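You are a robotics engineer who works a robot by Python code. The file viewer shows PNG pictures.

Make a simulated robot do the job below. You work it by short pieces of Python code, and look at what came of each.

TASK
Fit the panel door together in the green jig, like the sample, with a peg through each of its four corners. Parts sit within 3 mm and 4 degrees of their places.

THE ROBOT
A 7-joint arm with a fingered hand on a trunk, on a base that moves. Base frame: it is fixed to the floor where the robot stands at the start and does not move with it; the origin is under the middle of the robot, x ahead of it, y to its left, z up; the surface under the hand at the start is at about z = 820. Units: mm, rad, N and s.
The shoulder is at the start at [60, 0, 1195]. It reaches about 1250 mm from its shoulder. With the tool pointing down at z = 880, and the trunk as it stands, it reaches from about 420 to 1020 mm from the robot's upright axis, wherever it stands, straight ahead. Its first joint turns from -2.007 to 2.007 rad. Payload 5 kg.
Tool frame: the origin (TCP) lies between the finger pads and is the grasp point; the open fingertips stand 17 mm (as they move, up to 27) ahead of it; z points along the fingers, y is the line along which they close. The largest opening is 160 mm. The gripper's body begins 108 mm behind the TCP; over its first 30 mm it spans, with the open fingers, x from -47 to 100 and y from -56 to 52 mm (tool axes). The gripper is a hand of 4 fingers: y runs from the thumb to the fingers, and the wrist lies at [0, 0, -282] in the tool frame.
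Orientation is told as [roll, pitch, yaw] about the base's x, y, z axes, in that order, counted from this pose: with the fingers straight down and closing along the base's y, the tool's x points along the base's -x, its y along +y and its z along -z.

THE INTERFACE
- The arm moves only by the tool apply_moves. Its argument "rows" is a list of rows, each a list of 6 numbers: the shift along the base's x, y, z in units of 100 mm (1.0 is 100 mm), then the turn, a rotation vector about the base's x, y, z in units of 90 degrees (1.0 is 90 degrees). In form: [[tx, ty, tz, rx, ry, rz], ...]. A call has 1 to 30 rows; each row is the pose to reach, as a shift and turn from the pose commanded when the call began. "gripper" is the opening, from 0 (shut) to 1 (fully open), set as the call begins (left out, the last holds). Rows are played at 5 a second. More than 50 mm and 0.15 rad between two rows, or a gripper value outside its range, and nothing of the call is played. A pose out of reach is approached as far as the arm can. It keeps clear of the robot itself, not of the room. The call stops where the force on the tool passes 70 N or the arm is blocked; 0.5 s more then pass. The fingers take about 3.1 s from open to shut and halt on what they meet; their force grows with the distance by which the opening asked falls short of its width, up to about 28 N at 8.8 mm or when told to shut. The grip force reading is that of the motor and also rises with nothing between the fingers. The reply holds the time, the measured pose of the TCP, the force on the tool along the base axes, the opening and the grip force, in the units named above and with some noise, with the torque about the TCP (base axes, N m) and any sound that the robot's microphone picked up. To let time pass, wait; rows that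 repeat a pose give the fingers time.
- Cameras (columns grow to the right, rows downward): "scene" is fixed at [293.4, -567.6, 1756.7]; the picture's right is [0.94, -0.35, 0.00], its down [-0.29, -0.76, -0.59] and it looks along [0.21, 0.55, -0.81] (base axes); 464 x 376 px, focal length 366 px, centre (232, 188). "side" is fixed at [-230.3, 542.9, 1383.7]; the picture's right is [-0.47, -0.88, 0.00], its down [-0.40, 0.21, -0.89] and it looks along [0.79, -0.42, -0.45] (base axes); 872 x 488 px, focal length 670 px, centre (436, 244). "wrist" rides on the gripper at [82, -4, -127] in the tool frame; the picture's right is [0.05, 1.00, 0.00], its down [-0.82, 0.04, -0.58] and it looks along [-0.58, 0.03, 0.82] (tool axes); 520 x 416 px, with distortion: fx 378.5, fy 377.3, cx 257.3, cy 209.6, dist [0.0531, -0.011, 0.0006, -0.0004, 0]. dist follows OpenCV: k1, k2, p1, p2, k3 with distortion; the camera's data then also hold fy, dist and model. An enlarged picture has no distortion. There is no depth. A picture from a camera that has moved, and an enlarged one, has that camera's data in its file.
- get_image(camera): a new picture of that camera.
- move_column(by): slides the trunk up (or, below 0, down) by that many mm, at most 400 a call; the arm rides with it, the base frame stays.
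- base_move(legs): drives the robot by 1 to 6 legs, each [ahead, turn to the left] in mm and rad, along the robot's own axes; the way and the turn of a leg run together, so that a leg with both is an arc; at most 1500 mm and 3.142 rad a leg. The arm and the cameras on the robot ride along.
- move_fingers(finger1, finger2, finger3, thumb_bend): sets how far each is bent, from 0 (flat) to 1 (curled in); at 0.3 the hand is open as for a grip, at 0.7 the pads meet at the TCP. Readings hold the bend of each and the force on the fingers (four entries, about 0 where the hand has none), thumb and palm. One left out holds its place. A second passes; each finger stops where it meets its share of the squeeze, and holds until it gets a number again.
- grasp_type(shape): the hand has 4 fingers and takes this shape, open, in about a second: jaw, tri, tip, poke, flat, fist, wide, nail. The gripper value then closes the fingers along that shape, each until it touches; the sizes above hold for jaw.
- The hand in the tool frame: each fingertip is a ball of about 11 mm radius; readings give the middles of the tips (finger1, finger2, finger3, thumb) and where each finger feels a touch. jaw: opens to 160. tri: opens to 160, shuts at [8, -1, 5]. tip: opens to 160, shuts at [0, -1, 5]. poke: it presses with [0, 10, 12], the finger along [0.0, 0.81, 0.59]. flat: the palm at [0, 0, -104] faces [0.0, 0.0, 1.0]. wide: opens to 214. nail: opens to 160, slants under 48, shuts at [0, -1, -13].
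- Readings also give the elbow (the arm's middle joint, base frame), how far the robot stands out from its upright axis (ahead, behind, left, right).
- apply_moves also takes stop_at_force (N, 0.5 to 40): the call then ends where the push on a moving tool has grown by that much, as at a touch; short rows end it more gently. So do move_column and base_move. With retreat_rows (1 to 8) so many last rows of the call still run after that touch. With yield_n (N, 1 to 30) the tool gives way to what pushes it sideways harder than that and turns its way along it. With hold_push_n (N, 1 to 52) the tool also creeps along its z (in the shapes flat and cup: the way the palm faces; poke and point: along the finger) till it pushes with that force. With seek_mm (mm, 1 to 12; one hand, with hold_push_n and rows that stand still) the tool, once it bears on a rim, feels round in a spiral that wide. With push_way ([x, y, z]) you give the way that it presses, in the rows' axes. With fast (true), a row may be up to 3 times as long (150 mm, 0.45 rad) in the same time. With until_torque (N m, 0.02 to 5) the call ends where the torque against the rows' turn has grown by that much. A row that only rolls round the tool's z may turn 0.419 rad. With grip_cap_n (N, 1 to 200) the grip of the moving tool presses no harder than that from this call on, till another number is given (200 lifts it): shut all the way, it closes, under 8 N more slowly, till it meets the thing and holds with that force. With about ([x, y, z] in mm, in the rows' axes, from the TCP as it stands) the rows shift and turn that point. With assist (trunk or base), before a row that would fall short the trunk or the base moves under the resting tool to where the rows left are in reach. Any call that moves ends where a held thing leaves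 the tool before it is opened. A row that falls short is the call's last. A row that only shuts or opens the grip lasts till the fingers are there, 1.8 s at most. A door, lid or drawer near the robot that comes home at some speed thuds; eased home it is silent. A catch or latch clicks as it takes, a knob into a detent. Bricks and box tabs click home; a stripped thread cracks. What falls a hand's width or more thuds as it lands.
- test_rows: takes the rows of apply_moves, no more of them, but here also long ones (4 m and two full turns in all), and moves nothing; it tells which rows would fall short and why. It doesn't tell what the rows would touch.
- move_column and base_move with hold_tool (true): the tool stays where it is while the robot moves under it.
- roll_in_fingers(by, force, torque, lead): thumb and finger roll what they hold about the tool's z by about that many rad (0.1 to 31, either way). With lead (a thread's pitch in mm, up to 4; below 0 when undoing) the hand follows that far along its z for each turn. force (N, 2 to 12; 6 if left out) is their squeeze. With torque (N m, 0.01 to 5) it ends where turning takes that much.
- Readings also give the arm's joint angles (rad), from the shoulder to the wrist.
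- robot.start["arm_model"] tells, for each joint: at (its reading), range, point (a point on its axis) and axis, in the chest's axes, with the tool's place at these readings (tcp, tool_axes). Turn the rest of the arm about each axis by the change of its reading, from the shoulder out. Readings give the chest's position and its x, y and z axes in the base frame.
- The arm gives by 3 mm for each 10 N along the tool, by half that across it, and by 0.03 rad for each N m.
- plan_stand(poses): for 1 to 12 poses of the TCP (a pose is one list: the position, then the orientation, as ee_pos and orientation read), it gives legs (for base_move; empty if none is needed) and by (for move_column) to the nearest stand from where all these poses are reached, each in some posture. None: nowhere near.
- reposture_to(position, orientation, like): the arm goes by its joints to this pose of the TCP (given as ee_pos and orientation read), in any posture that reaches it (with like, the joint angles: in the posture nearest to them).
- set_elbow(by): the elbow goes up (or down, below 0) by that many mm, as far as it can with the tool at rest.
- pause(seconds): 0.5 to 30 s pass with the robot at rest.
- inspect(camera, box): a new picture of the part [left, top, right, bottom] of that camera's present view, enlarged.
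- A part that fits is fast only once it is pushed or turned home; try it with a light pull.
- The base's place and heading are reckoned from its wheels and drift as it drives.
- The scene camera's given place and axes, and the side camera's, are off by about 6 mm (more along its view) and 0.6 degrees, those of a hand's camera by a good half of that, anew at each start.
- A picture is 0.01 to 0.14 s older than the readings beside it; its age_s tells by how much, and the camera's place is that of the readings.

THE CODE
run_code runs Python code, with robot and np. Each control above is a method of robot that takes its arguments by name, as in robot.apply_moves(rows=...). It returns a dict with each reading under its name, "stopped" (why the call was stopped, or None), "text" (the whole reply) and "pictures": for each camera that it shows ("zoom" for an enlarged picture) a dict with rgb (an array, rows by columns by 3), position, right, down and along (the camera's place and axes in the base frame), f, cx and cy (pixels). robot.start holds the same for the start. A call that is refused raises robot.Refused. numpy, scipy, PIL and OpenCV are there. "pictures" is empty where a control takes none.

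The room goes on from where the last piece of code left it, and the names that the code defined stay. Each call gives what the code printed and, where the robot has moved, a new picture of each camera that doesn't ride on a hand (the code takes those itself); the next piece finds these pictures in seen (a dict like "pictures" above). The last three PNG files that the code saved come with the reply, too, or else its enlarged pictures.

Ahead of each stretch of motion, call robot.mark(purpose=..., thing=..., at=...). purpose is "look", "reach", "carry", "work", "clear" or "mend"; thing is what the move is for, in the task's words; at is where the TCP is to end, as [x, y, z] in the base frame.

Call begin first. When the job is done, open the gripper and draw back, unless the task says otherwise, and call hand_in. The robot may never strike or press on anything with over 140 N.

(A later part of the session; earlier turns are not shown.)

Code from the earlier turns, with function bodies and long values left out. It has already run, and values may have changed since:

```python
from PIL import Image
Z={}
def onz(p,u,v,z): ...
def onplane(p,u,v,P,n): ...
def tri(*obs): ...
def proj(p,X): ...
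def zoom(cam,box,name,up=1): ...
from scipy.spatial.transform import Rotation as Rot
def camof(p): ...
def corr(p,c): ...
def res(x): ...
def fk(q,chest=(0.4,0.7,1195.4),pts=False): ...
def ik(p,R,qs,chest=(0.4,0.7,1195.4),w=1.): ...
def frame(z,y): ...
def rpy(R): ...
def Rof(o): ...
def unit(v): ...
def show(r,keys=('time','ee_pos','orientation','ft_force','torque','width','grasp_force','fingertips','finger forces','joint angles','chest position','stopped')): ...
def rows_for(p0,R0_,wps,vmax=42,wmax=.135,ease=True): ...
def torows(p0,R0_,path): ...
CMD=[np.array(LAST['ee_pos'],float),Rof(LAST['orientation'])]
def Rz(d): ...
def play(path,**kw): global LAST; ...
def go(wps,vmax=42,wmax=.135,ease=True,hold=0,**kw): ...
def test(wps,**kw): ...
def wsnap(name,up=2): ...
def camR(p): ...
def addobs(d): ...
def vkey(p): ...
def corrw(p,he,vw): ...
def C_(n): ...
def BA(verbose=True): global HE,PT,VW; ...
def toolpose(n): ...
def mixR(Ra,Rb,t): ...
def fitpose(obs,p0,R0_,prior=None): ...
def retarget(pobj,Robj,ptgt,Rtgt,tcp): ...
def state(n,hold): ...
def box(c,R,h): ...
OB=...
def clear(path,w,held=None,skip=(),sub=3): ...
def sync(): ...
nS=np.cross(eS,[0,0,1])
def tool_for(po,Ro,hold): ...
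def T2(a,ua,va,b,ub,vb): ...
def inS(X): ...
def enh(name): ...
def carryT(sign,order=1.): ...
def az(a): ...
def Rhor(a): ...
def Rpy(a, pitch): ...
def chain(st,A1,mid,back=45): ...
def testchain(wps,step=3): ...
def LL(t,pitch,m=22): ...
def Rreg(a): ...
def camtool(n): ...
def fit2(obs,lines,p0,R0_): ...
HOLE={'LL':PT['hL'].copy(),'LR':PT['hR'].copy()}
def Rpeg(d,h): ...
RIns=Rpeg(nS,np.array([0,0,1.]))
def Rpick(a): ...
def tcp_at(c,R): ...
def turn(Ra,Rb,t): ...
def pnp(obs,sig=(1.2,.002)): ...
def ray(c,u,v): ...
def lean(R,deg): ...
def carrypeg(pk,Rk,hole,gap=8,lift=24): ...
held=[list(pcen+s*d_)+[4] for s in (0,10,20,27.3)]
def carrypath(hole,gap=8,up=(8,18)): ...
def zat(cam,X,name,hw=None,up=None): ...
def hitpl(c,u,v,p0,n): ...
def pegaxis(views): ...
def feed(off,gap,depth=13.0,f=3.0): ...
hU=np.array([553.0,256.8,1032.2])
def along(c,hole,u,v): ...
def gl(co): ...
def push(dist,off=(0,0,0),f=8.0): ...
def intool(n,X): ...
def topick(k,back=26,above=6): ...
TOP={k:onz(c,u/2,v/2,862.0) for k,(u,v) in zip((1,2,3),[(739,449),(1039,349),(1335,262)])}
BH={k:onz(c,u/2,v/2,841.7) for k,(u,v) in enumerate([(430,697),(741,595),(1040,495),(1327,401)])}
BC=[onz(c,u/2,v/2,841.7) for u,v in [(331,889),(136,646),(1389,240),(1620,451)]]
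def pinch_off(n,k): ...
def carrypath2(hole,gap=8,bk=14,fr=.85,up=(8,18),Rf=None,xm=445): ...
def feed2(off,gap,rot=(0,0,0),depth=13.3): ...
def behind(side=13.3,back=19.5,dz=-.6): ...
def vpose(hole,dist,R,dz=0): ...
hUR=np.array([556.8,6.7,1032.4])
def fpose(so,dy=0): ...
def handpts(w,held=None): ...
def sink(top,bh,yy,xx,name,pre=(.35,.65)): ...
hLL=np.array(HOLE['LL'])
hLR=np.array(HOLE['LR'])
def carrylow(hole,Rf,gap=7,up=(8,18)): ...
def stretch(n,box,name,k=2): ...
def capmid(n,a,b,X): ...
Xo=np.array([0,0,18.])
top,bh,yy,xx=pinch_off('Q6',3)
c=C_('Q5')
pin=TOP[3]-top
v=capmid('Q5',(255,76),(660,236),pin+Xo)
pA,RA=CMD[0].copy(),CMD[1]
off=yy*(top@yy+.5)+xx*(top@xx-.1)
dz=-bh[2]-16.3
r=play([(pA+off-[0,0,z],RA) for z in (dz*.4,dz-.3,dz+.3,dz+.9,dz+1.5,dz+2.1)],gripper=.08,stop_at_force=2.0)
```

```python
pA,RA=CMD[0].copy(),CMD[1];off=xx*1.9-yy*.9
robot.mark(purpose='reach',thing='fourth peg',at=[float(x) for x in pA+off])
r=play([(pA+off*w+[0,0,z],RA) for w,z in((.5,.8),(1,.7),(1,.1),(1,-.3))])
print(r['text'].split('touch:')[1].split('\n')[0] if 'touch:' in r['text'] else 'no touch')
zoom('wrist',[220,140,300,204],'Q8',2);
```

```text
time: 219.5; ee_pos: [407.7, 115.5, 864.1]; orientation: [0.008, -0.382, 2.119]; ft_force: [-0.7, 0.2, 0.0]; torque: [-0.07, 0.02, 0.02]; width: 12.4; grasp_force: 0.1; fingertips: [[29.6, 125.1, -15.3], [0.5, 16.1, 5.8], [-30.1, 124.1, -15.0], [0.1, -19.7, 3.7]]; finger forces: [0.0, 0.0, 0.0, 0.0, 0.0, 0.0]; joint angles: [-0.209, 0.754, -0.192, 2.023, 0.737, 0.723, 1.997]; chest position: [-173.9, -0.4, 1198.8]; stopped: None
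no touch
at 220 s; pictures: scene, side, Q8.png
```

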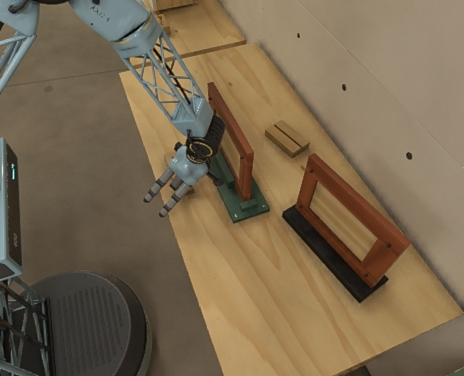

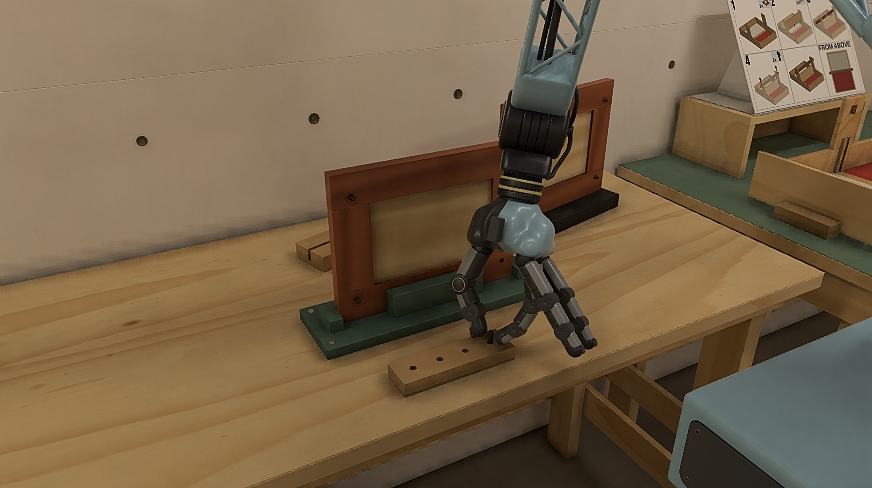

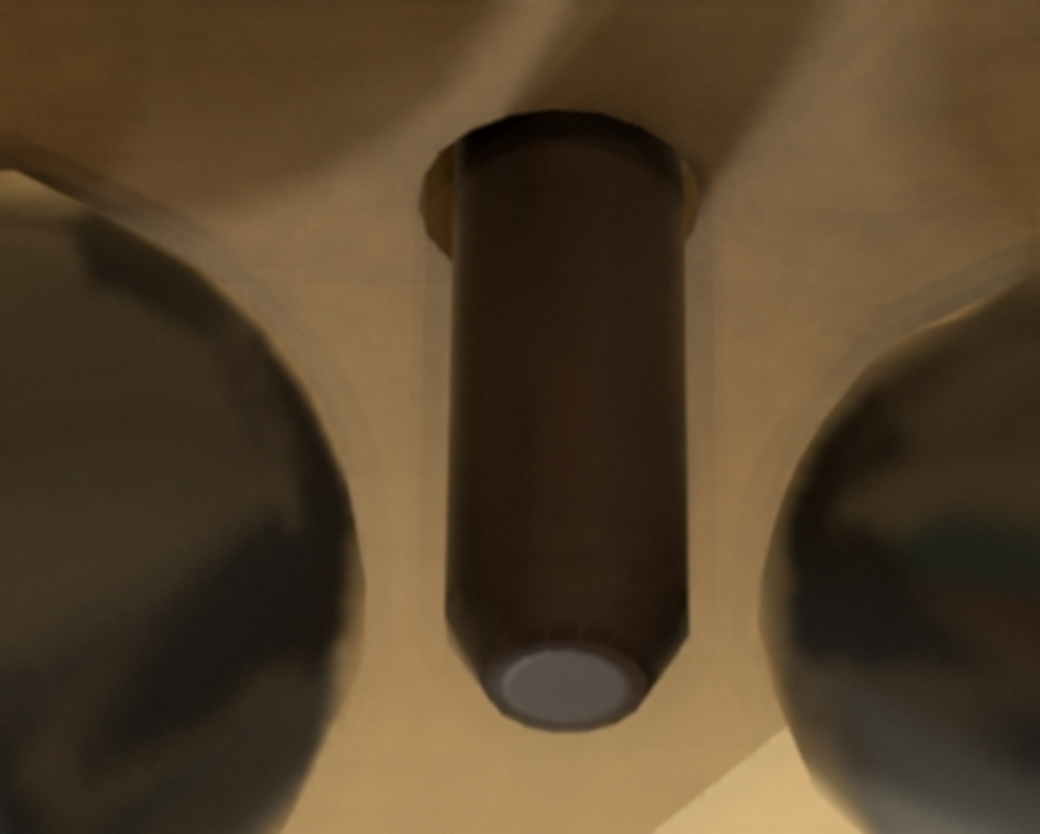

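```python
pA,RA=CMD[0].copy(),CMD[1]
r=play([(pA+yy*.2-[0,0,z],RA) for z in (.6,1.1,1.6,2.1)],stop_at_force=1.5)
print(r['text'].split('touch:')[1].split('\n')[0] if 'touch:' in r['text'] else 'no touch')
zoom('wrist',[220,140,300,204],'Q9',2)
a=np.asarray(Z['Q9']['rgb']).astype(float)[560:790,420:720];m=(a[...,2]>.8*a[...,0])&(a[...,2]>55)
from scipy import ndimage as ndi
lab,n_=ndi.label(m);k=1+np.argmax([(lab==i).sum() for i in range(1,n_+1)]);vv,uu=ndi.center_of_mass(lab==k);uu+=420;vv+=560;print(uu,vv)
if 'touch:' in r['text'] and 686<vv<725 and 525<uu<585:
    r=play([(CMD[0].copy(),CMD[1])],gripper=0,grip_cap_n=5);zoom('wrist',[220,140,300,204],'QA',2)
zat('side',hLR,'QB',hw=35);
```

```text
time: 220.4; ee_pos: [406.9, 116.1, 863.9]; orientation: [0.007, -0.382, 2.119]; ft_force: [0.0, -0.2, 1.1]; torque: [0.04, 0.01, -0.01]; width: 11.9; grasp_force: 0.1; fingertips: [[29.6, 125.1, -15.3], [0.5, 16.1, 5.8], [-30.1, 124.1, -15.0], [0.1, -19.7, 3.7]]; finger forces: [0.0, 0.1, 0.0, 0.1, 0.6, 0.1]; joint angles: [-0.209, 0.754, -0.192, 2.025, 0.738, 0.721, 1.995]; chest position: [-173.9, -0.4, 1198.7]; stopped: stopped in row 2: the force on the tool changed by as much as was asked; the commanded pose now lies on the row's line, as far along as the tool got
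 [-, -, -, [8.1, -20.8, 19.0]]
535.217290799815 680.506241331484
at 220 s; pictures: scene, side, Q9.png, QB.png
```

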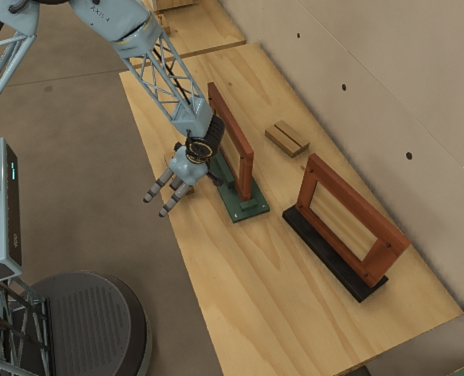

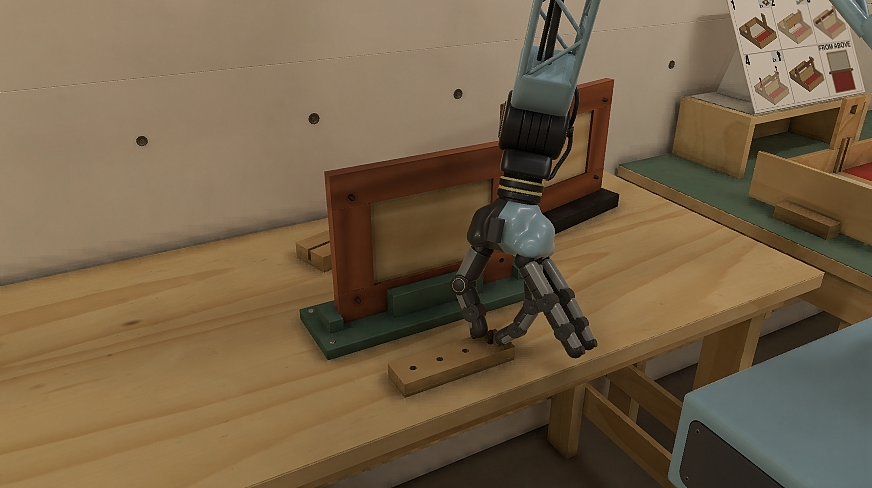

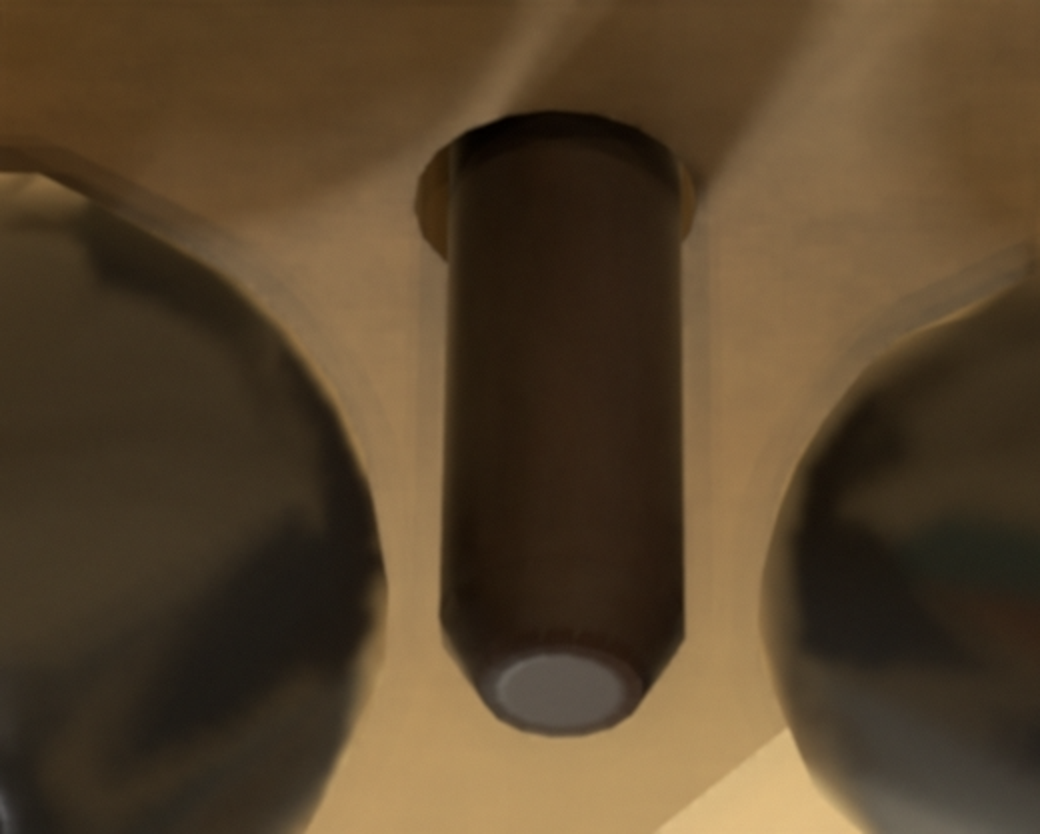

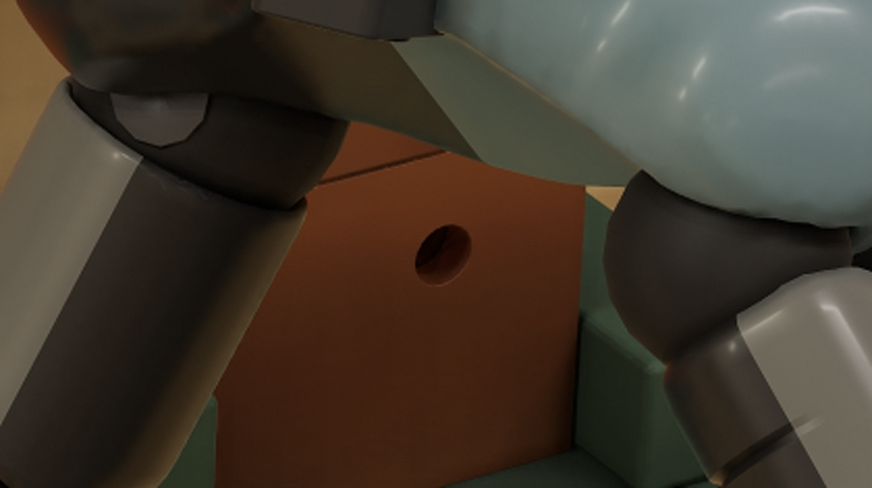

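```python
r=play([(CMD[0].copy(),CMD[1])],gripper=0,grip_cap_n=5);zoom('wrist',[220,140,300,204],'QA',2)
c=C_('QB');hLR=onplane(c,443,255,np.array(HOLE['LR']),nS);print(hLR)
RLR=Rot.from_rotvec([0,0,np.radians(.8)]).as_matrix()@RIns
OB.pop('pegs',None)
path=carrylow(hLR+[0,0,0],RLR,gap=6.5);print(len(path));clear(path,5,held,skip=('panel','railA'))
print(robot.test_rows(rows=torows(*CMD,path))['text'][:300])
```

```text
time: 221.5; ee_pos: [406.8, 116.1, 863.7]; orientation: [0.008, -0.382, 2.119]; ft_force: [-1.0, 0.0, 0.9]; torque: [-0.01, -0.03, 0.01]; width: 5.0; grasp_force: 3.1; fingertips: [[30.2, 118.3, -9.0], [0.0, 12.1, 5.7], [-30.2, 117.4, -7.7], [0.0, -15.3, 3.5]]; finger forces: [0.1, 3.7, 0.0, 0.0, 3.8, 0.0]; joint angles: [-0.209, 0.754, -0.192, 2.023, 0.738, 0.721, 1.997]; chest position: [-173.9, -0.4, 1198.8]; stopped: None
[555.79    6.529 872.883]
18
   table (9.4, 1, [10.0, -2.0, 31.0]) [9.4, 18.0, 30.5, 45.9, 56.4, 65.1, 72.3, 76.9, 74.0, 70.5, 64.7, 57.2, 49.1, 40.5, 32.6, 26.4, 20.3, 17.3]
   jigbase (21.8, 18, [-7.0, -17.0, 18.0]) [67.8, 74.0, 83.2, 93.6, 96.3, 92.6, 88.5, 84.5, 81.0, 78.0, 73.3, 66.8, 59.7, 52.9, 42.7, 34.8, 26.6, 21.8]
   stile (6.8, 18, [10.0, -2.0, 31.0]) [79.1, 81.6, 86.5, 95.8, 106.5, 113.5, 111.4, 102.2, 92.5, 83.5, 74.0, 63.7, 52.9, 42.1, 31.9, 22.1, 11.9, 6.8]
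   jaws (22.4, 18, [0.0, -18.0, -3.0]) [63.1, 67.5, 74.9, 87.2, 98.0, 100.5, 93.3, 84.4, 76.0, 68.3, 60.7, 54.7, 51.1, 47.8, 41.5, 33.4, 25.8, 22.4]
   pegblock (-11.6, 1, [10.0, -2.0, 31.0]) [-11.6, -3.0, 9.5, 24.9, 35.4, 44.1, 51.3, 58.8, 68.3, 78.3, 83.4, 86.4, 89.5, 89.1, 81.1, 69.2, 57.1, 50.7]
   railB (14.5, 18, [10.0, -2.0, 31.0]) [57.2, 57.2, 57.2, 57.8, 59.9, 61.2, 62.8, 66.6, 71.7, 77.6, 71.8, 61.1, 51.4, 41.7, 32.0, 22.7, 15.7, 14.5]
every row is in reach
fingertips at the last pose, as now bent (base frame): [[511.0, -110.0, 908.0], [517.0, -6.0, 872.0], [489.0, -111.0, 853.0], [517.0, 21.0, 872.0]]
at 222 s; pictures: scene, side, QA.png
```

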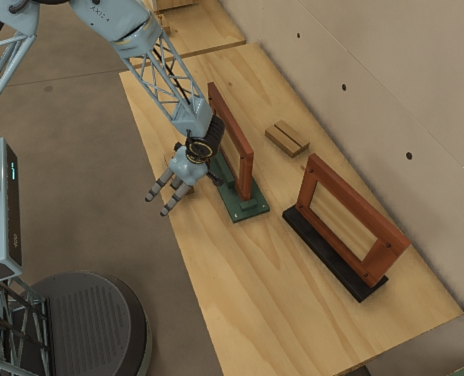

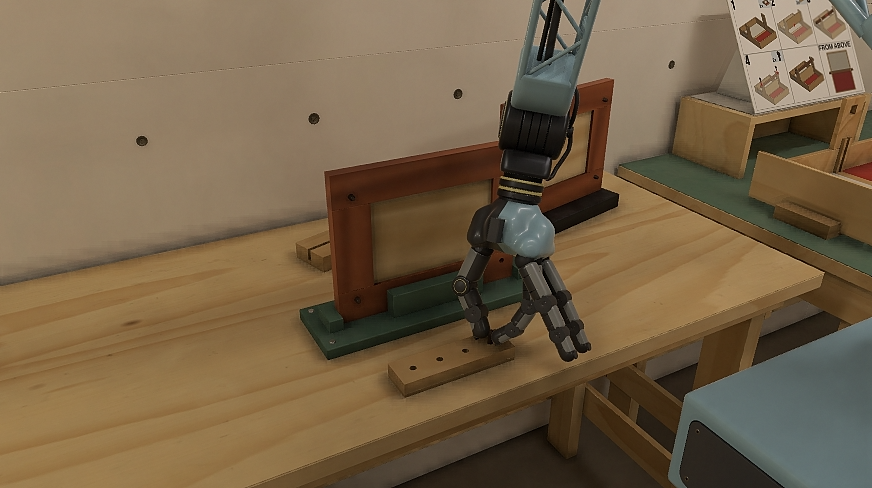

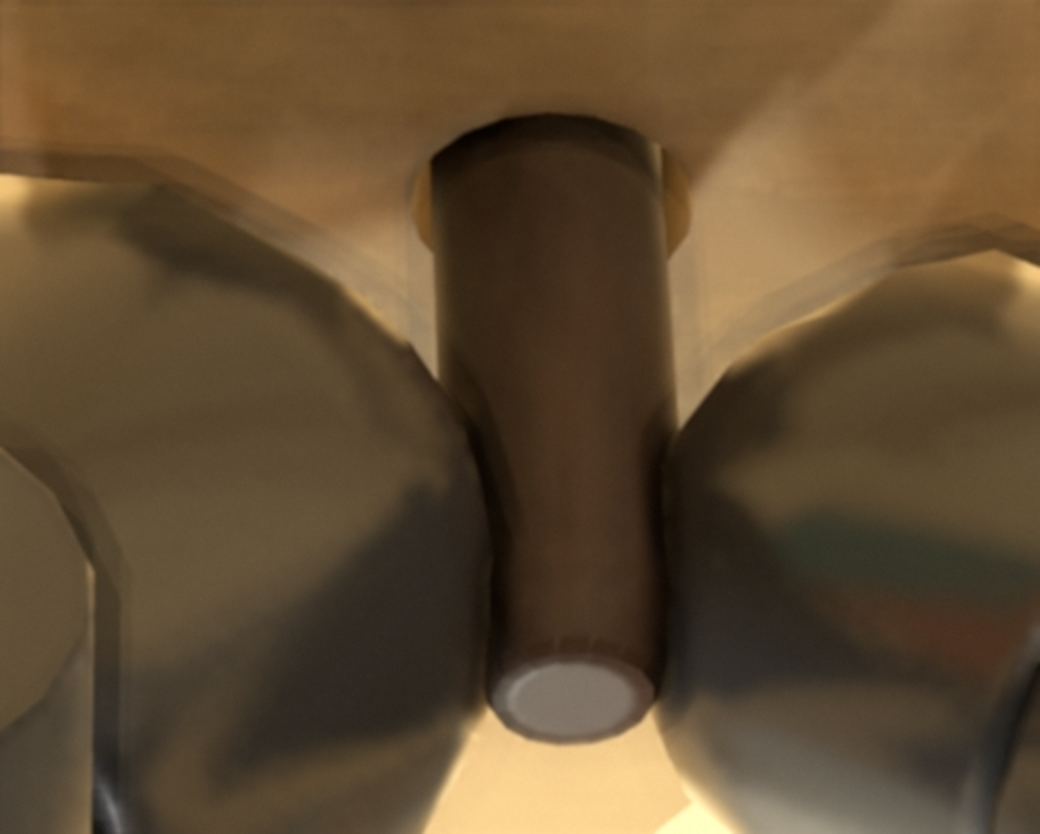

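```python
path=carrylow(hLR,RLR,gap=11)
path+=[(path[-1][0]+s*nS,RLR) for s in (3.5,6)]
t_=robot.test_rows(rows=torows(*CMD,path))['text'];assert t_.startswith('every row'),t_
robot.mark(purpose='carry',thing='fourth peg',at=[float(x) for x in path[-1][0]])
r=play(path);print(CMD[0])
zoom('wrist',[205,100,325,200],'R1',2);zat('scene',hLR-[12,0,0],'R2',hw=12);zat('side',hLR-[12,0,0],'R3',hw=35);
```

```text
time: 226.0; ee_pos: [512.8, 5.4, 875.2]; orientation: [0.078, 1.184, -3.117]; ft_force: [-0.2, -0.6, -0.2]; torque: [0.05, 0.0, -0.02]; width: 4.8; grasp_force: 3.4; fingertips: [[30.3, 107.9, -2.1], [0.0, 12.1, 5.7], [-30.2, 108.3, -2.5], [0.0, -15.3, 3.5]]; finger forces: [0.0, 3.1, 0.1, 0.1, 3.1, 0.0]; joint angles: [-0.141, 0.991, -0.075, 2.407, 0.124, -1.429, 1.641]; chest position: [-174.0, -0.5, 1199.0]; stopped: None
[514.552   6.45  874.766]
at 226 s; pictures: scene, side, R1.png, R2.png, R3.png
```

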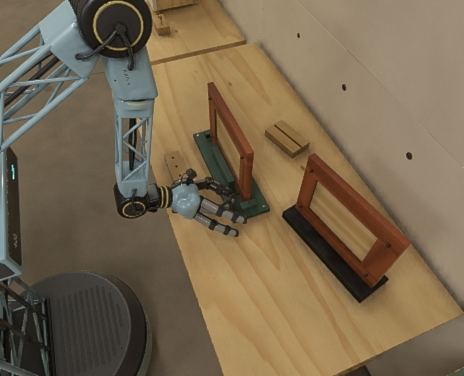

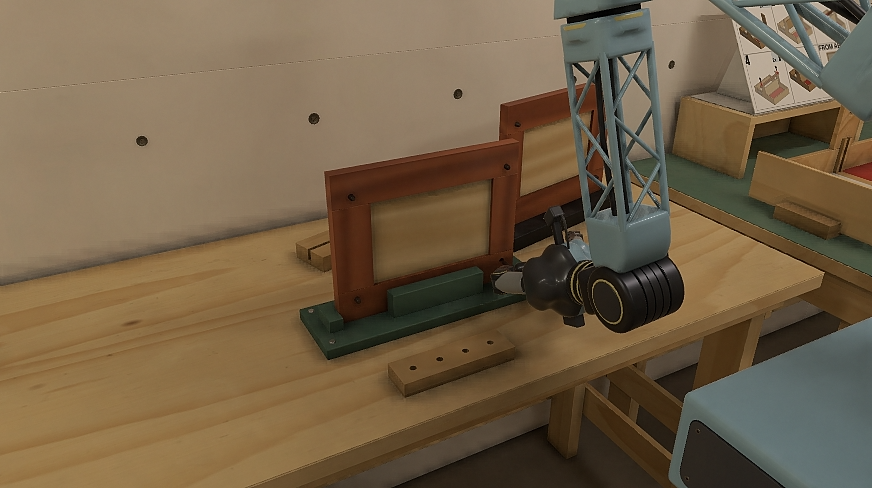

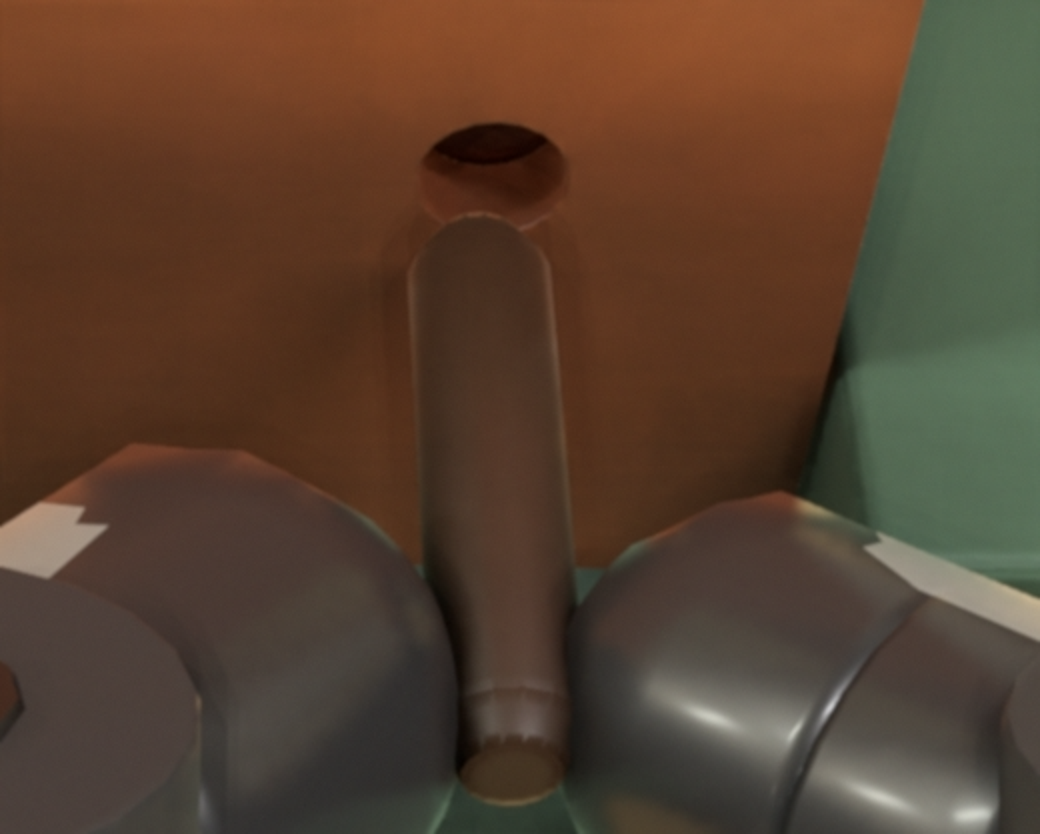

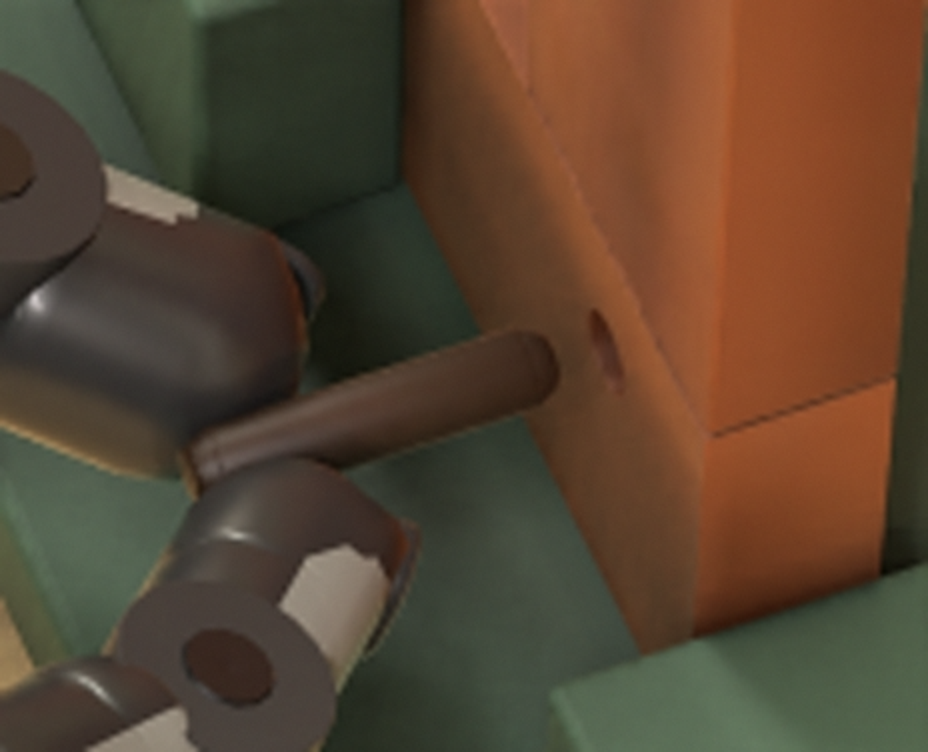

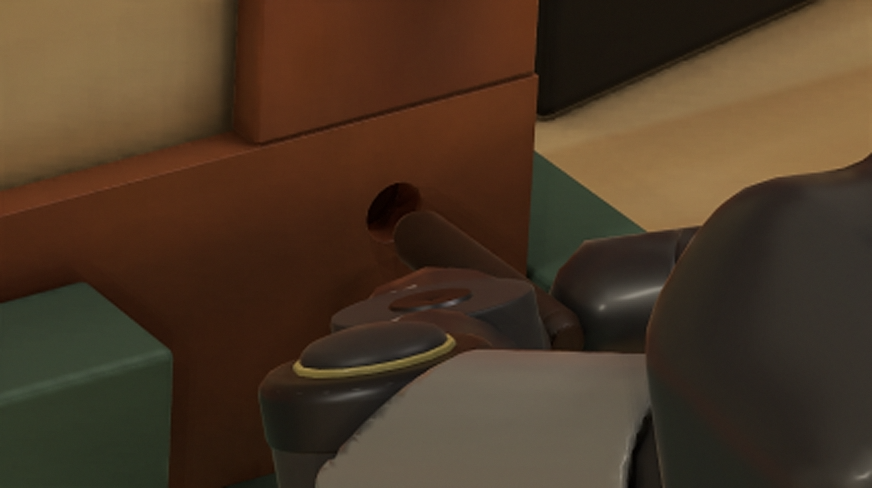

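```python
hh,e1=T2('R1',495,177,'R2',606,352);tt,e2=T2('R1',479,244,'R2',547,362);print(hh-tt,e1,e2)
h3,e1=T2('R3',394,213,'R2',606,352);t3,e2=T2('R3',412,232,'R2',547,362);print(h3,h3-t3,e1,e2)
pa_,da_=pegaxis([('R1',[(410,280),(424,560)],[(549,270),(575,590)]),('R2',[(300,396),(510,330)],[(345,470),(525,410)])])
print(np.degrees(np.arctan2(da_[1],da_[0])),np.degrees(np.arcsin(da_[2])),hh-(pa_+da_*(tt[0]-540)))
```

```text
[ 5.5 -1.   0. ] [0.0, 0.0] [0.2, 0.2]
[555.7   6.7 872.9] [ 5.6 -0.8  0. ] [0.1, 0.1] [0.1, 0.1]
0.8935533820087784 -0.2257987112589948 [ 5.501 -1.134  0.115]
at 226 s; pictures: none, as the robot has not moved
```

```python
pA,RA=CMD[0].copy(),CMD[1];off=np.array([0,-1.0,.1])
path=[(pA+off*w+s*nS,RA) for w,s in ((.7,1.2),(1,3),(1,5),(1,7.5),(1,10.5),(1,13.5),(1,16.5),(1,18.8))]
robot.mark(purpose='work',thing='fourth peg',at=[float(x) for x in path[-1][0]])
r=play(path,stop_at_force=3.0);print(CMD[0])
zoom('wrist',[205,100,325,200],'R4',2);zat('scene',hLR-[12,0,0],'R5',hw=12);
```

```text
time: 228.0; ee_pos: [532.6, 4.9, 873.1]; orientation: [0.08, 1.185, -3.117]; ft_force: [0.8, 0.3, 0.1]; torque: [0.0, 0.03, -0.01]; width: 4.9; grasp_force: 2.5; fingertips: [[30.0, 109.6, -5.0], [0.0, 12.1, 5.7], [-29.9, 110.5, -4.7], [0.0, -15.3, 3.5]]; finger forces: [0.0, 3.2, 0.0, 0.0, 3.1, 0.1]; joint angles: [-0.145, 0.99, -0.086, 2.367, 0.119, -1.386, 1.642]; chest position: [-174.0, -0.1, 1198.4]; stopped: None
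[533.351   5.69  874.866]
at 228 s; pictures: scene, side, R4.png, R5.png
```

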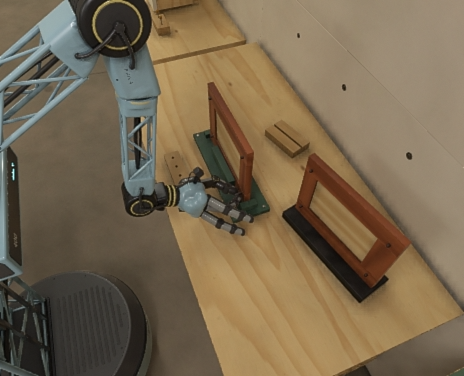

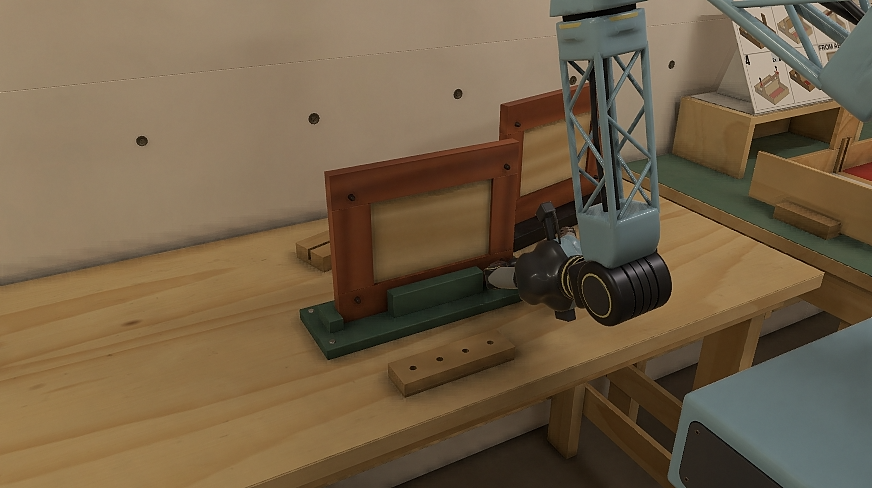

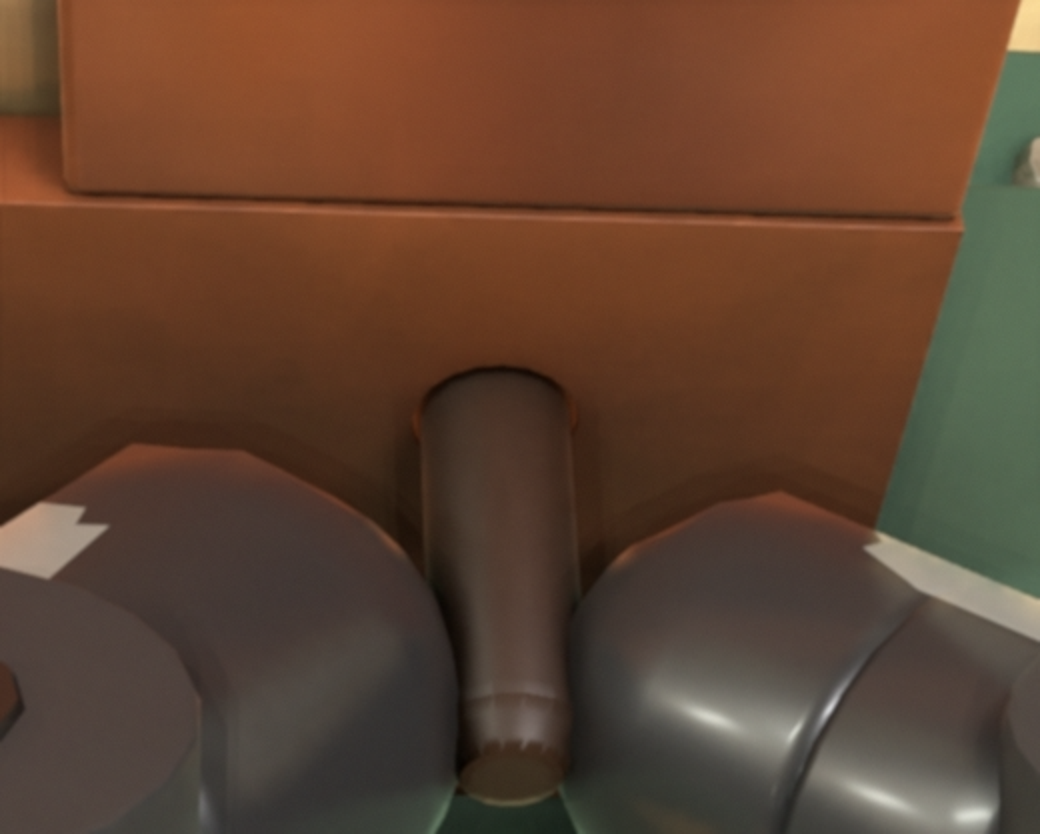

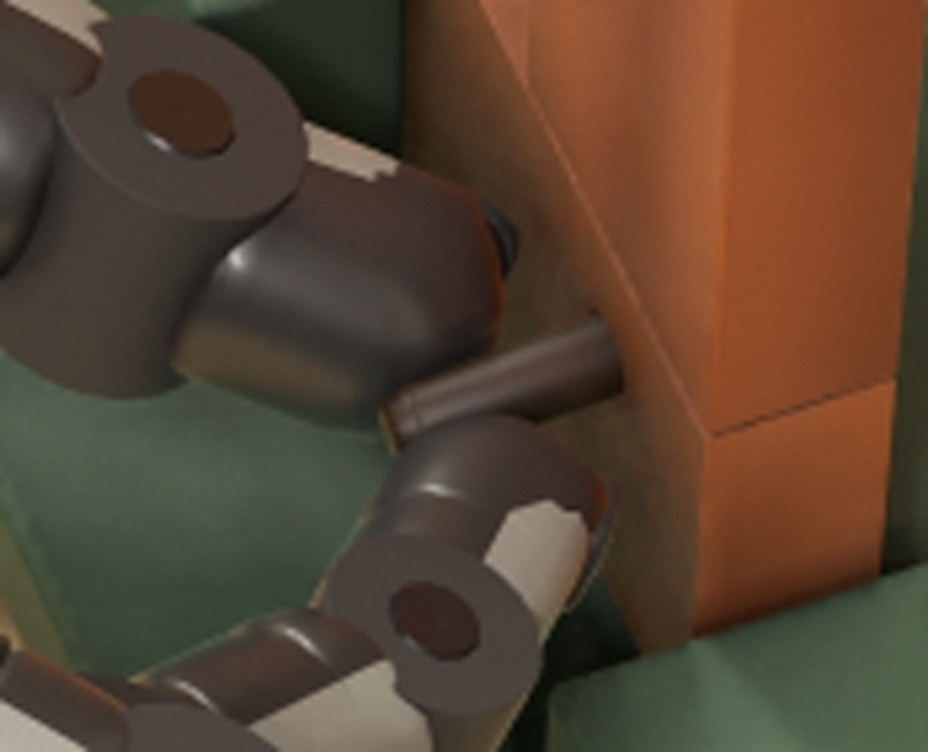

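```python
pA,RA=CMD[0].copy(),CMD[1];pREL=pA.copy()
path=[(pA,RA)]+[(pA-s*nS+[0,0,-.4*s/19],RA) for s in (7,15,19)]
robot.mark(purpose='reach',thing='fourth peg',at=[float(x) for x in path[-1][0]])
r=play(path,gripper=.09);print(CMD[0])
zoom('wrist',[205,100,325,200],'R6',2);zat('scene',hLR-[12,0,0],'R7',hw=12);
```

```text
time: 230.1; ee_pos: [512.7, 6.4, 871.9]; orientation: [0.079, 1.181, -3.118]; ft_force: [-0.8, 0.6, -0.2]; torque: [-0.01, -0.03, -0.02]; width: 12.7; grasp_force: 0.1; fingertips: [[28.9, 121.9, -12.9], [0.4, 17.5, 6.1], [-30.2, 124.7, -15.3], [0.2, -19.3, 4.2]]; finger forces: [0.0, 0.1, 0.0, 0.0, 0.0, 0.0]; joint angles: [-0.147, 0.995, -0.079, 2.403, 0.124, -1.428, 1.644]; chest position: [-173.9, -0.4, 1198.4]; stopped: None
[514.352   5.448 874.466]
at 230 s; pictures: scene, side, R6.png, R7.png
```

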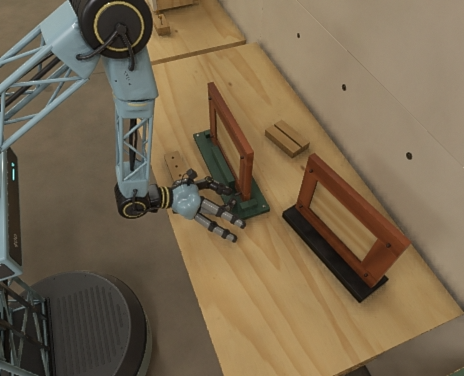

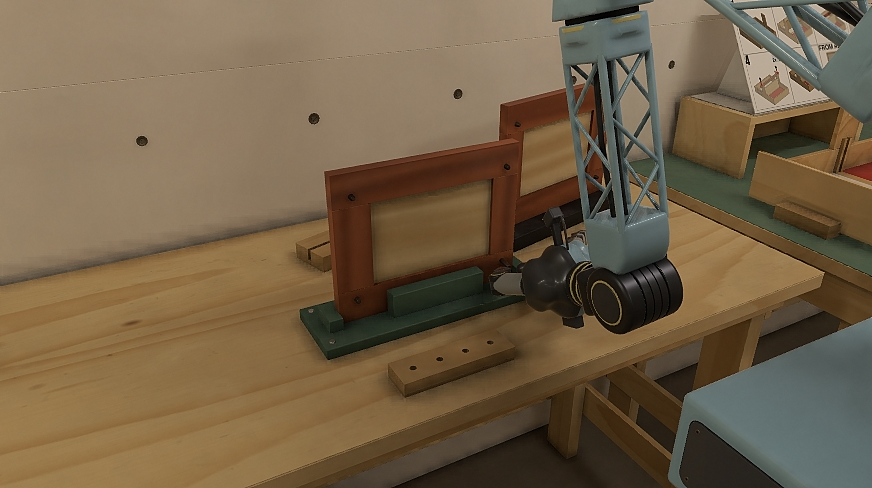

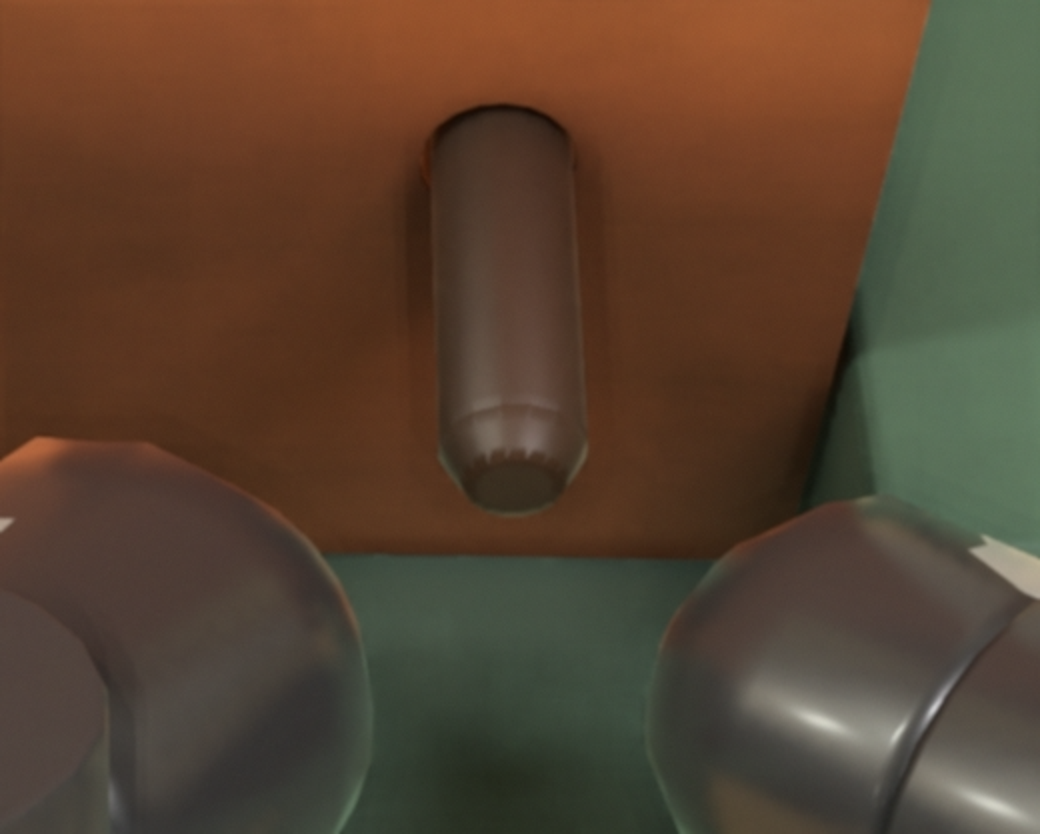

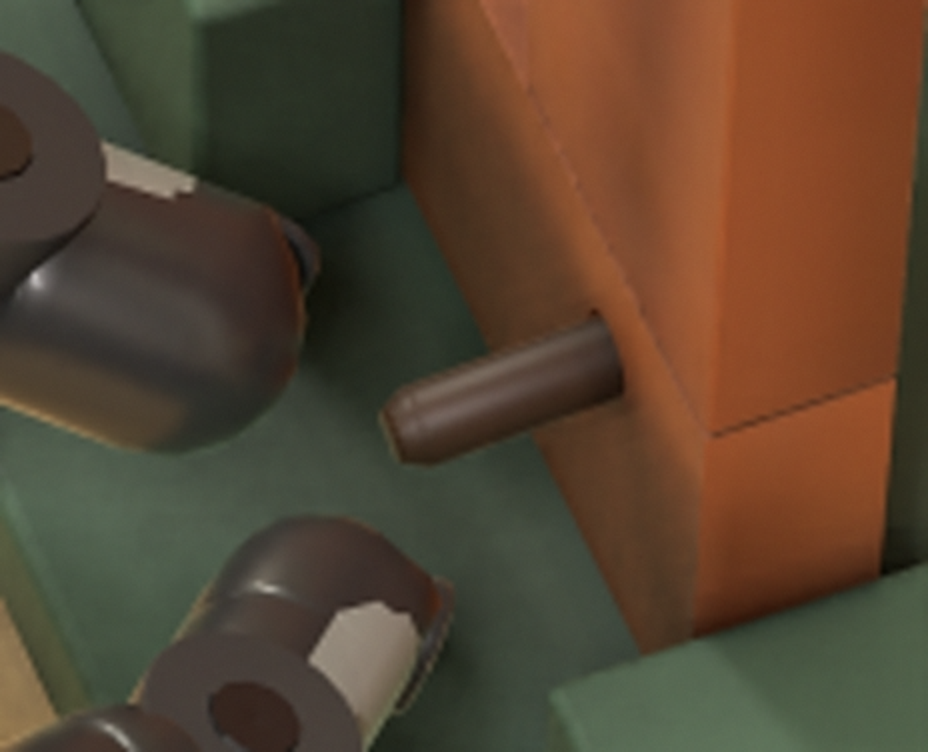

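```python
RA=CMD[1]
path=[(pREL-s*nS+[0,dy,dz],RA) for s,dy,dz in((18.7,0,-.4),(17.5,0,-.4),(14.5,.1,-.3),(11,.2,-.2),(7.5,.2,-.1),(4.2,.2,0),(2.2,.2,0),(1.0,.2,0))]
robot.mark(purpose='work',thing='fourth peg',at=[float(x) for x in path[-1][0]])
r=play(path,gripper=0,grip_cap_n=5,stop_at_force=6);print(CMD[0])
zoom('wrist',[205,100,325,200],'R8',2);zat('scene',hLR-[12,0,0],'R9',hw=12);
```

```text
time: 232.6; ee_pos: [531.6, 6.6, 873.9]; orientation: [0.079, 1.181, -3.118]; ft_force: [0.2, 0.3, -0.2]; torque: [-0.02, 0.0, 0.01]; width: 0.4; grasp_force: 5.1; fingertips: [[29.6, 113.4, -4.8], [0.2, 5.6, 5.9], [-29.8, 104.9, -0.4], [0.2, -11.3, 4.4]]; finger forces: [0.1, 0.1, 0.0, 0.1, 0.0, 0.0]; joint angles: [-0.141, 0.984, -0.079, 2.367, 0.122, -1.382, 1.635]; chest position: [-173.9, -0.4, 1198.4]; stopped: None
[532.351   5.877 874.866]
at 233 s; pictures: scene, side, R8.png, R9.png
```

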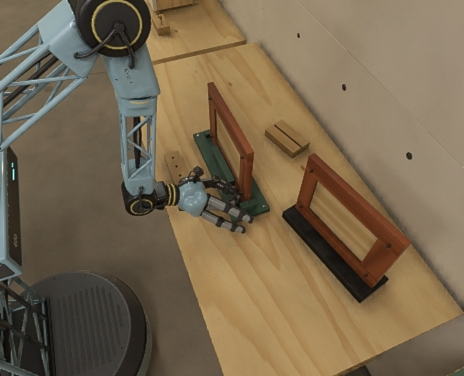

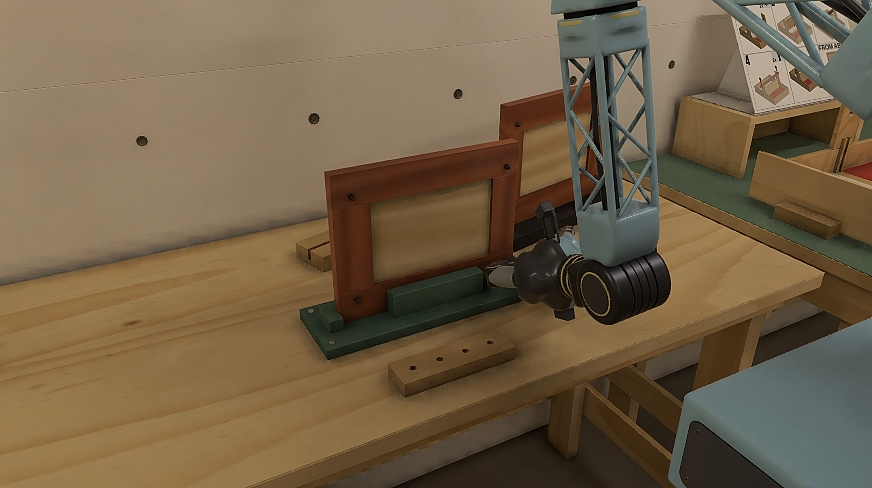

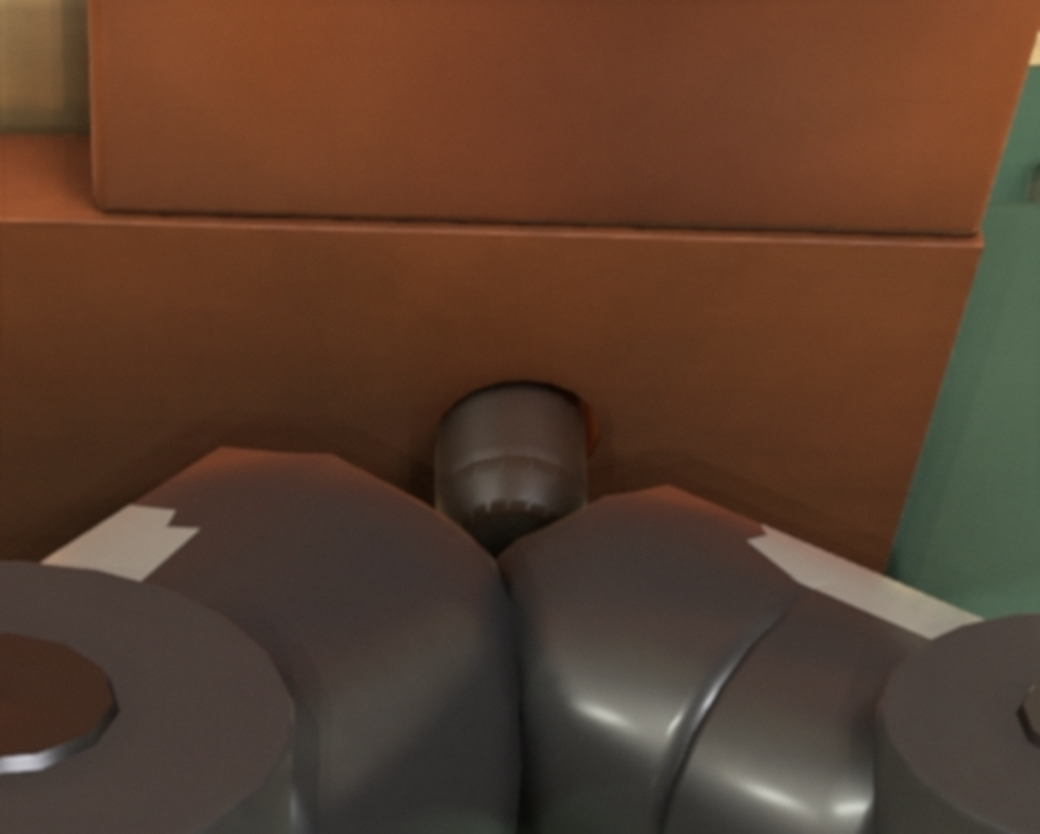

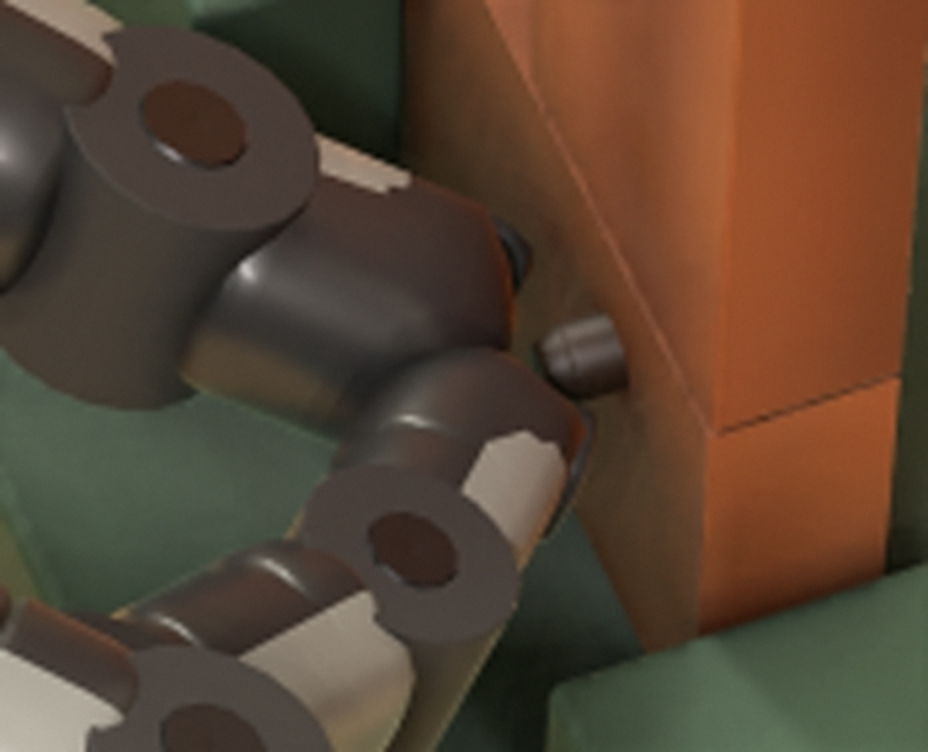

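```python
def pair(X,n):
    a=zat('side',X,n+'a',hw=22);b=zat('scene',X,n+'b',hw=10)
    im=Image.new('RGB',(872+928,752));im.paste(Image.fromarray(np.asarray(a['rgb']).astype(np.uint8)),(0,0));im.paste(Image.fromarray(np.asarray(b['rgb']).astype(np.uint8)),(872,0));im.save(n+'.png')
ims=[]
for X,n in((hU,'S1'),(hUR,'S2'),(hLL,'S3')):pair(X,n)
for n in('S1','S2','S3'):Image.open(n+'.png').copy().save(n+'v.png')
```

```text
at 233 s; pictures: S1v.png, S2v.png, S3v.png
```

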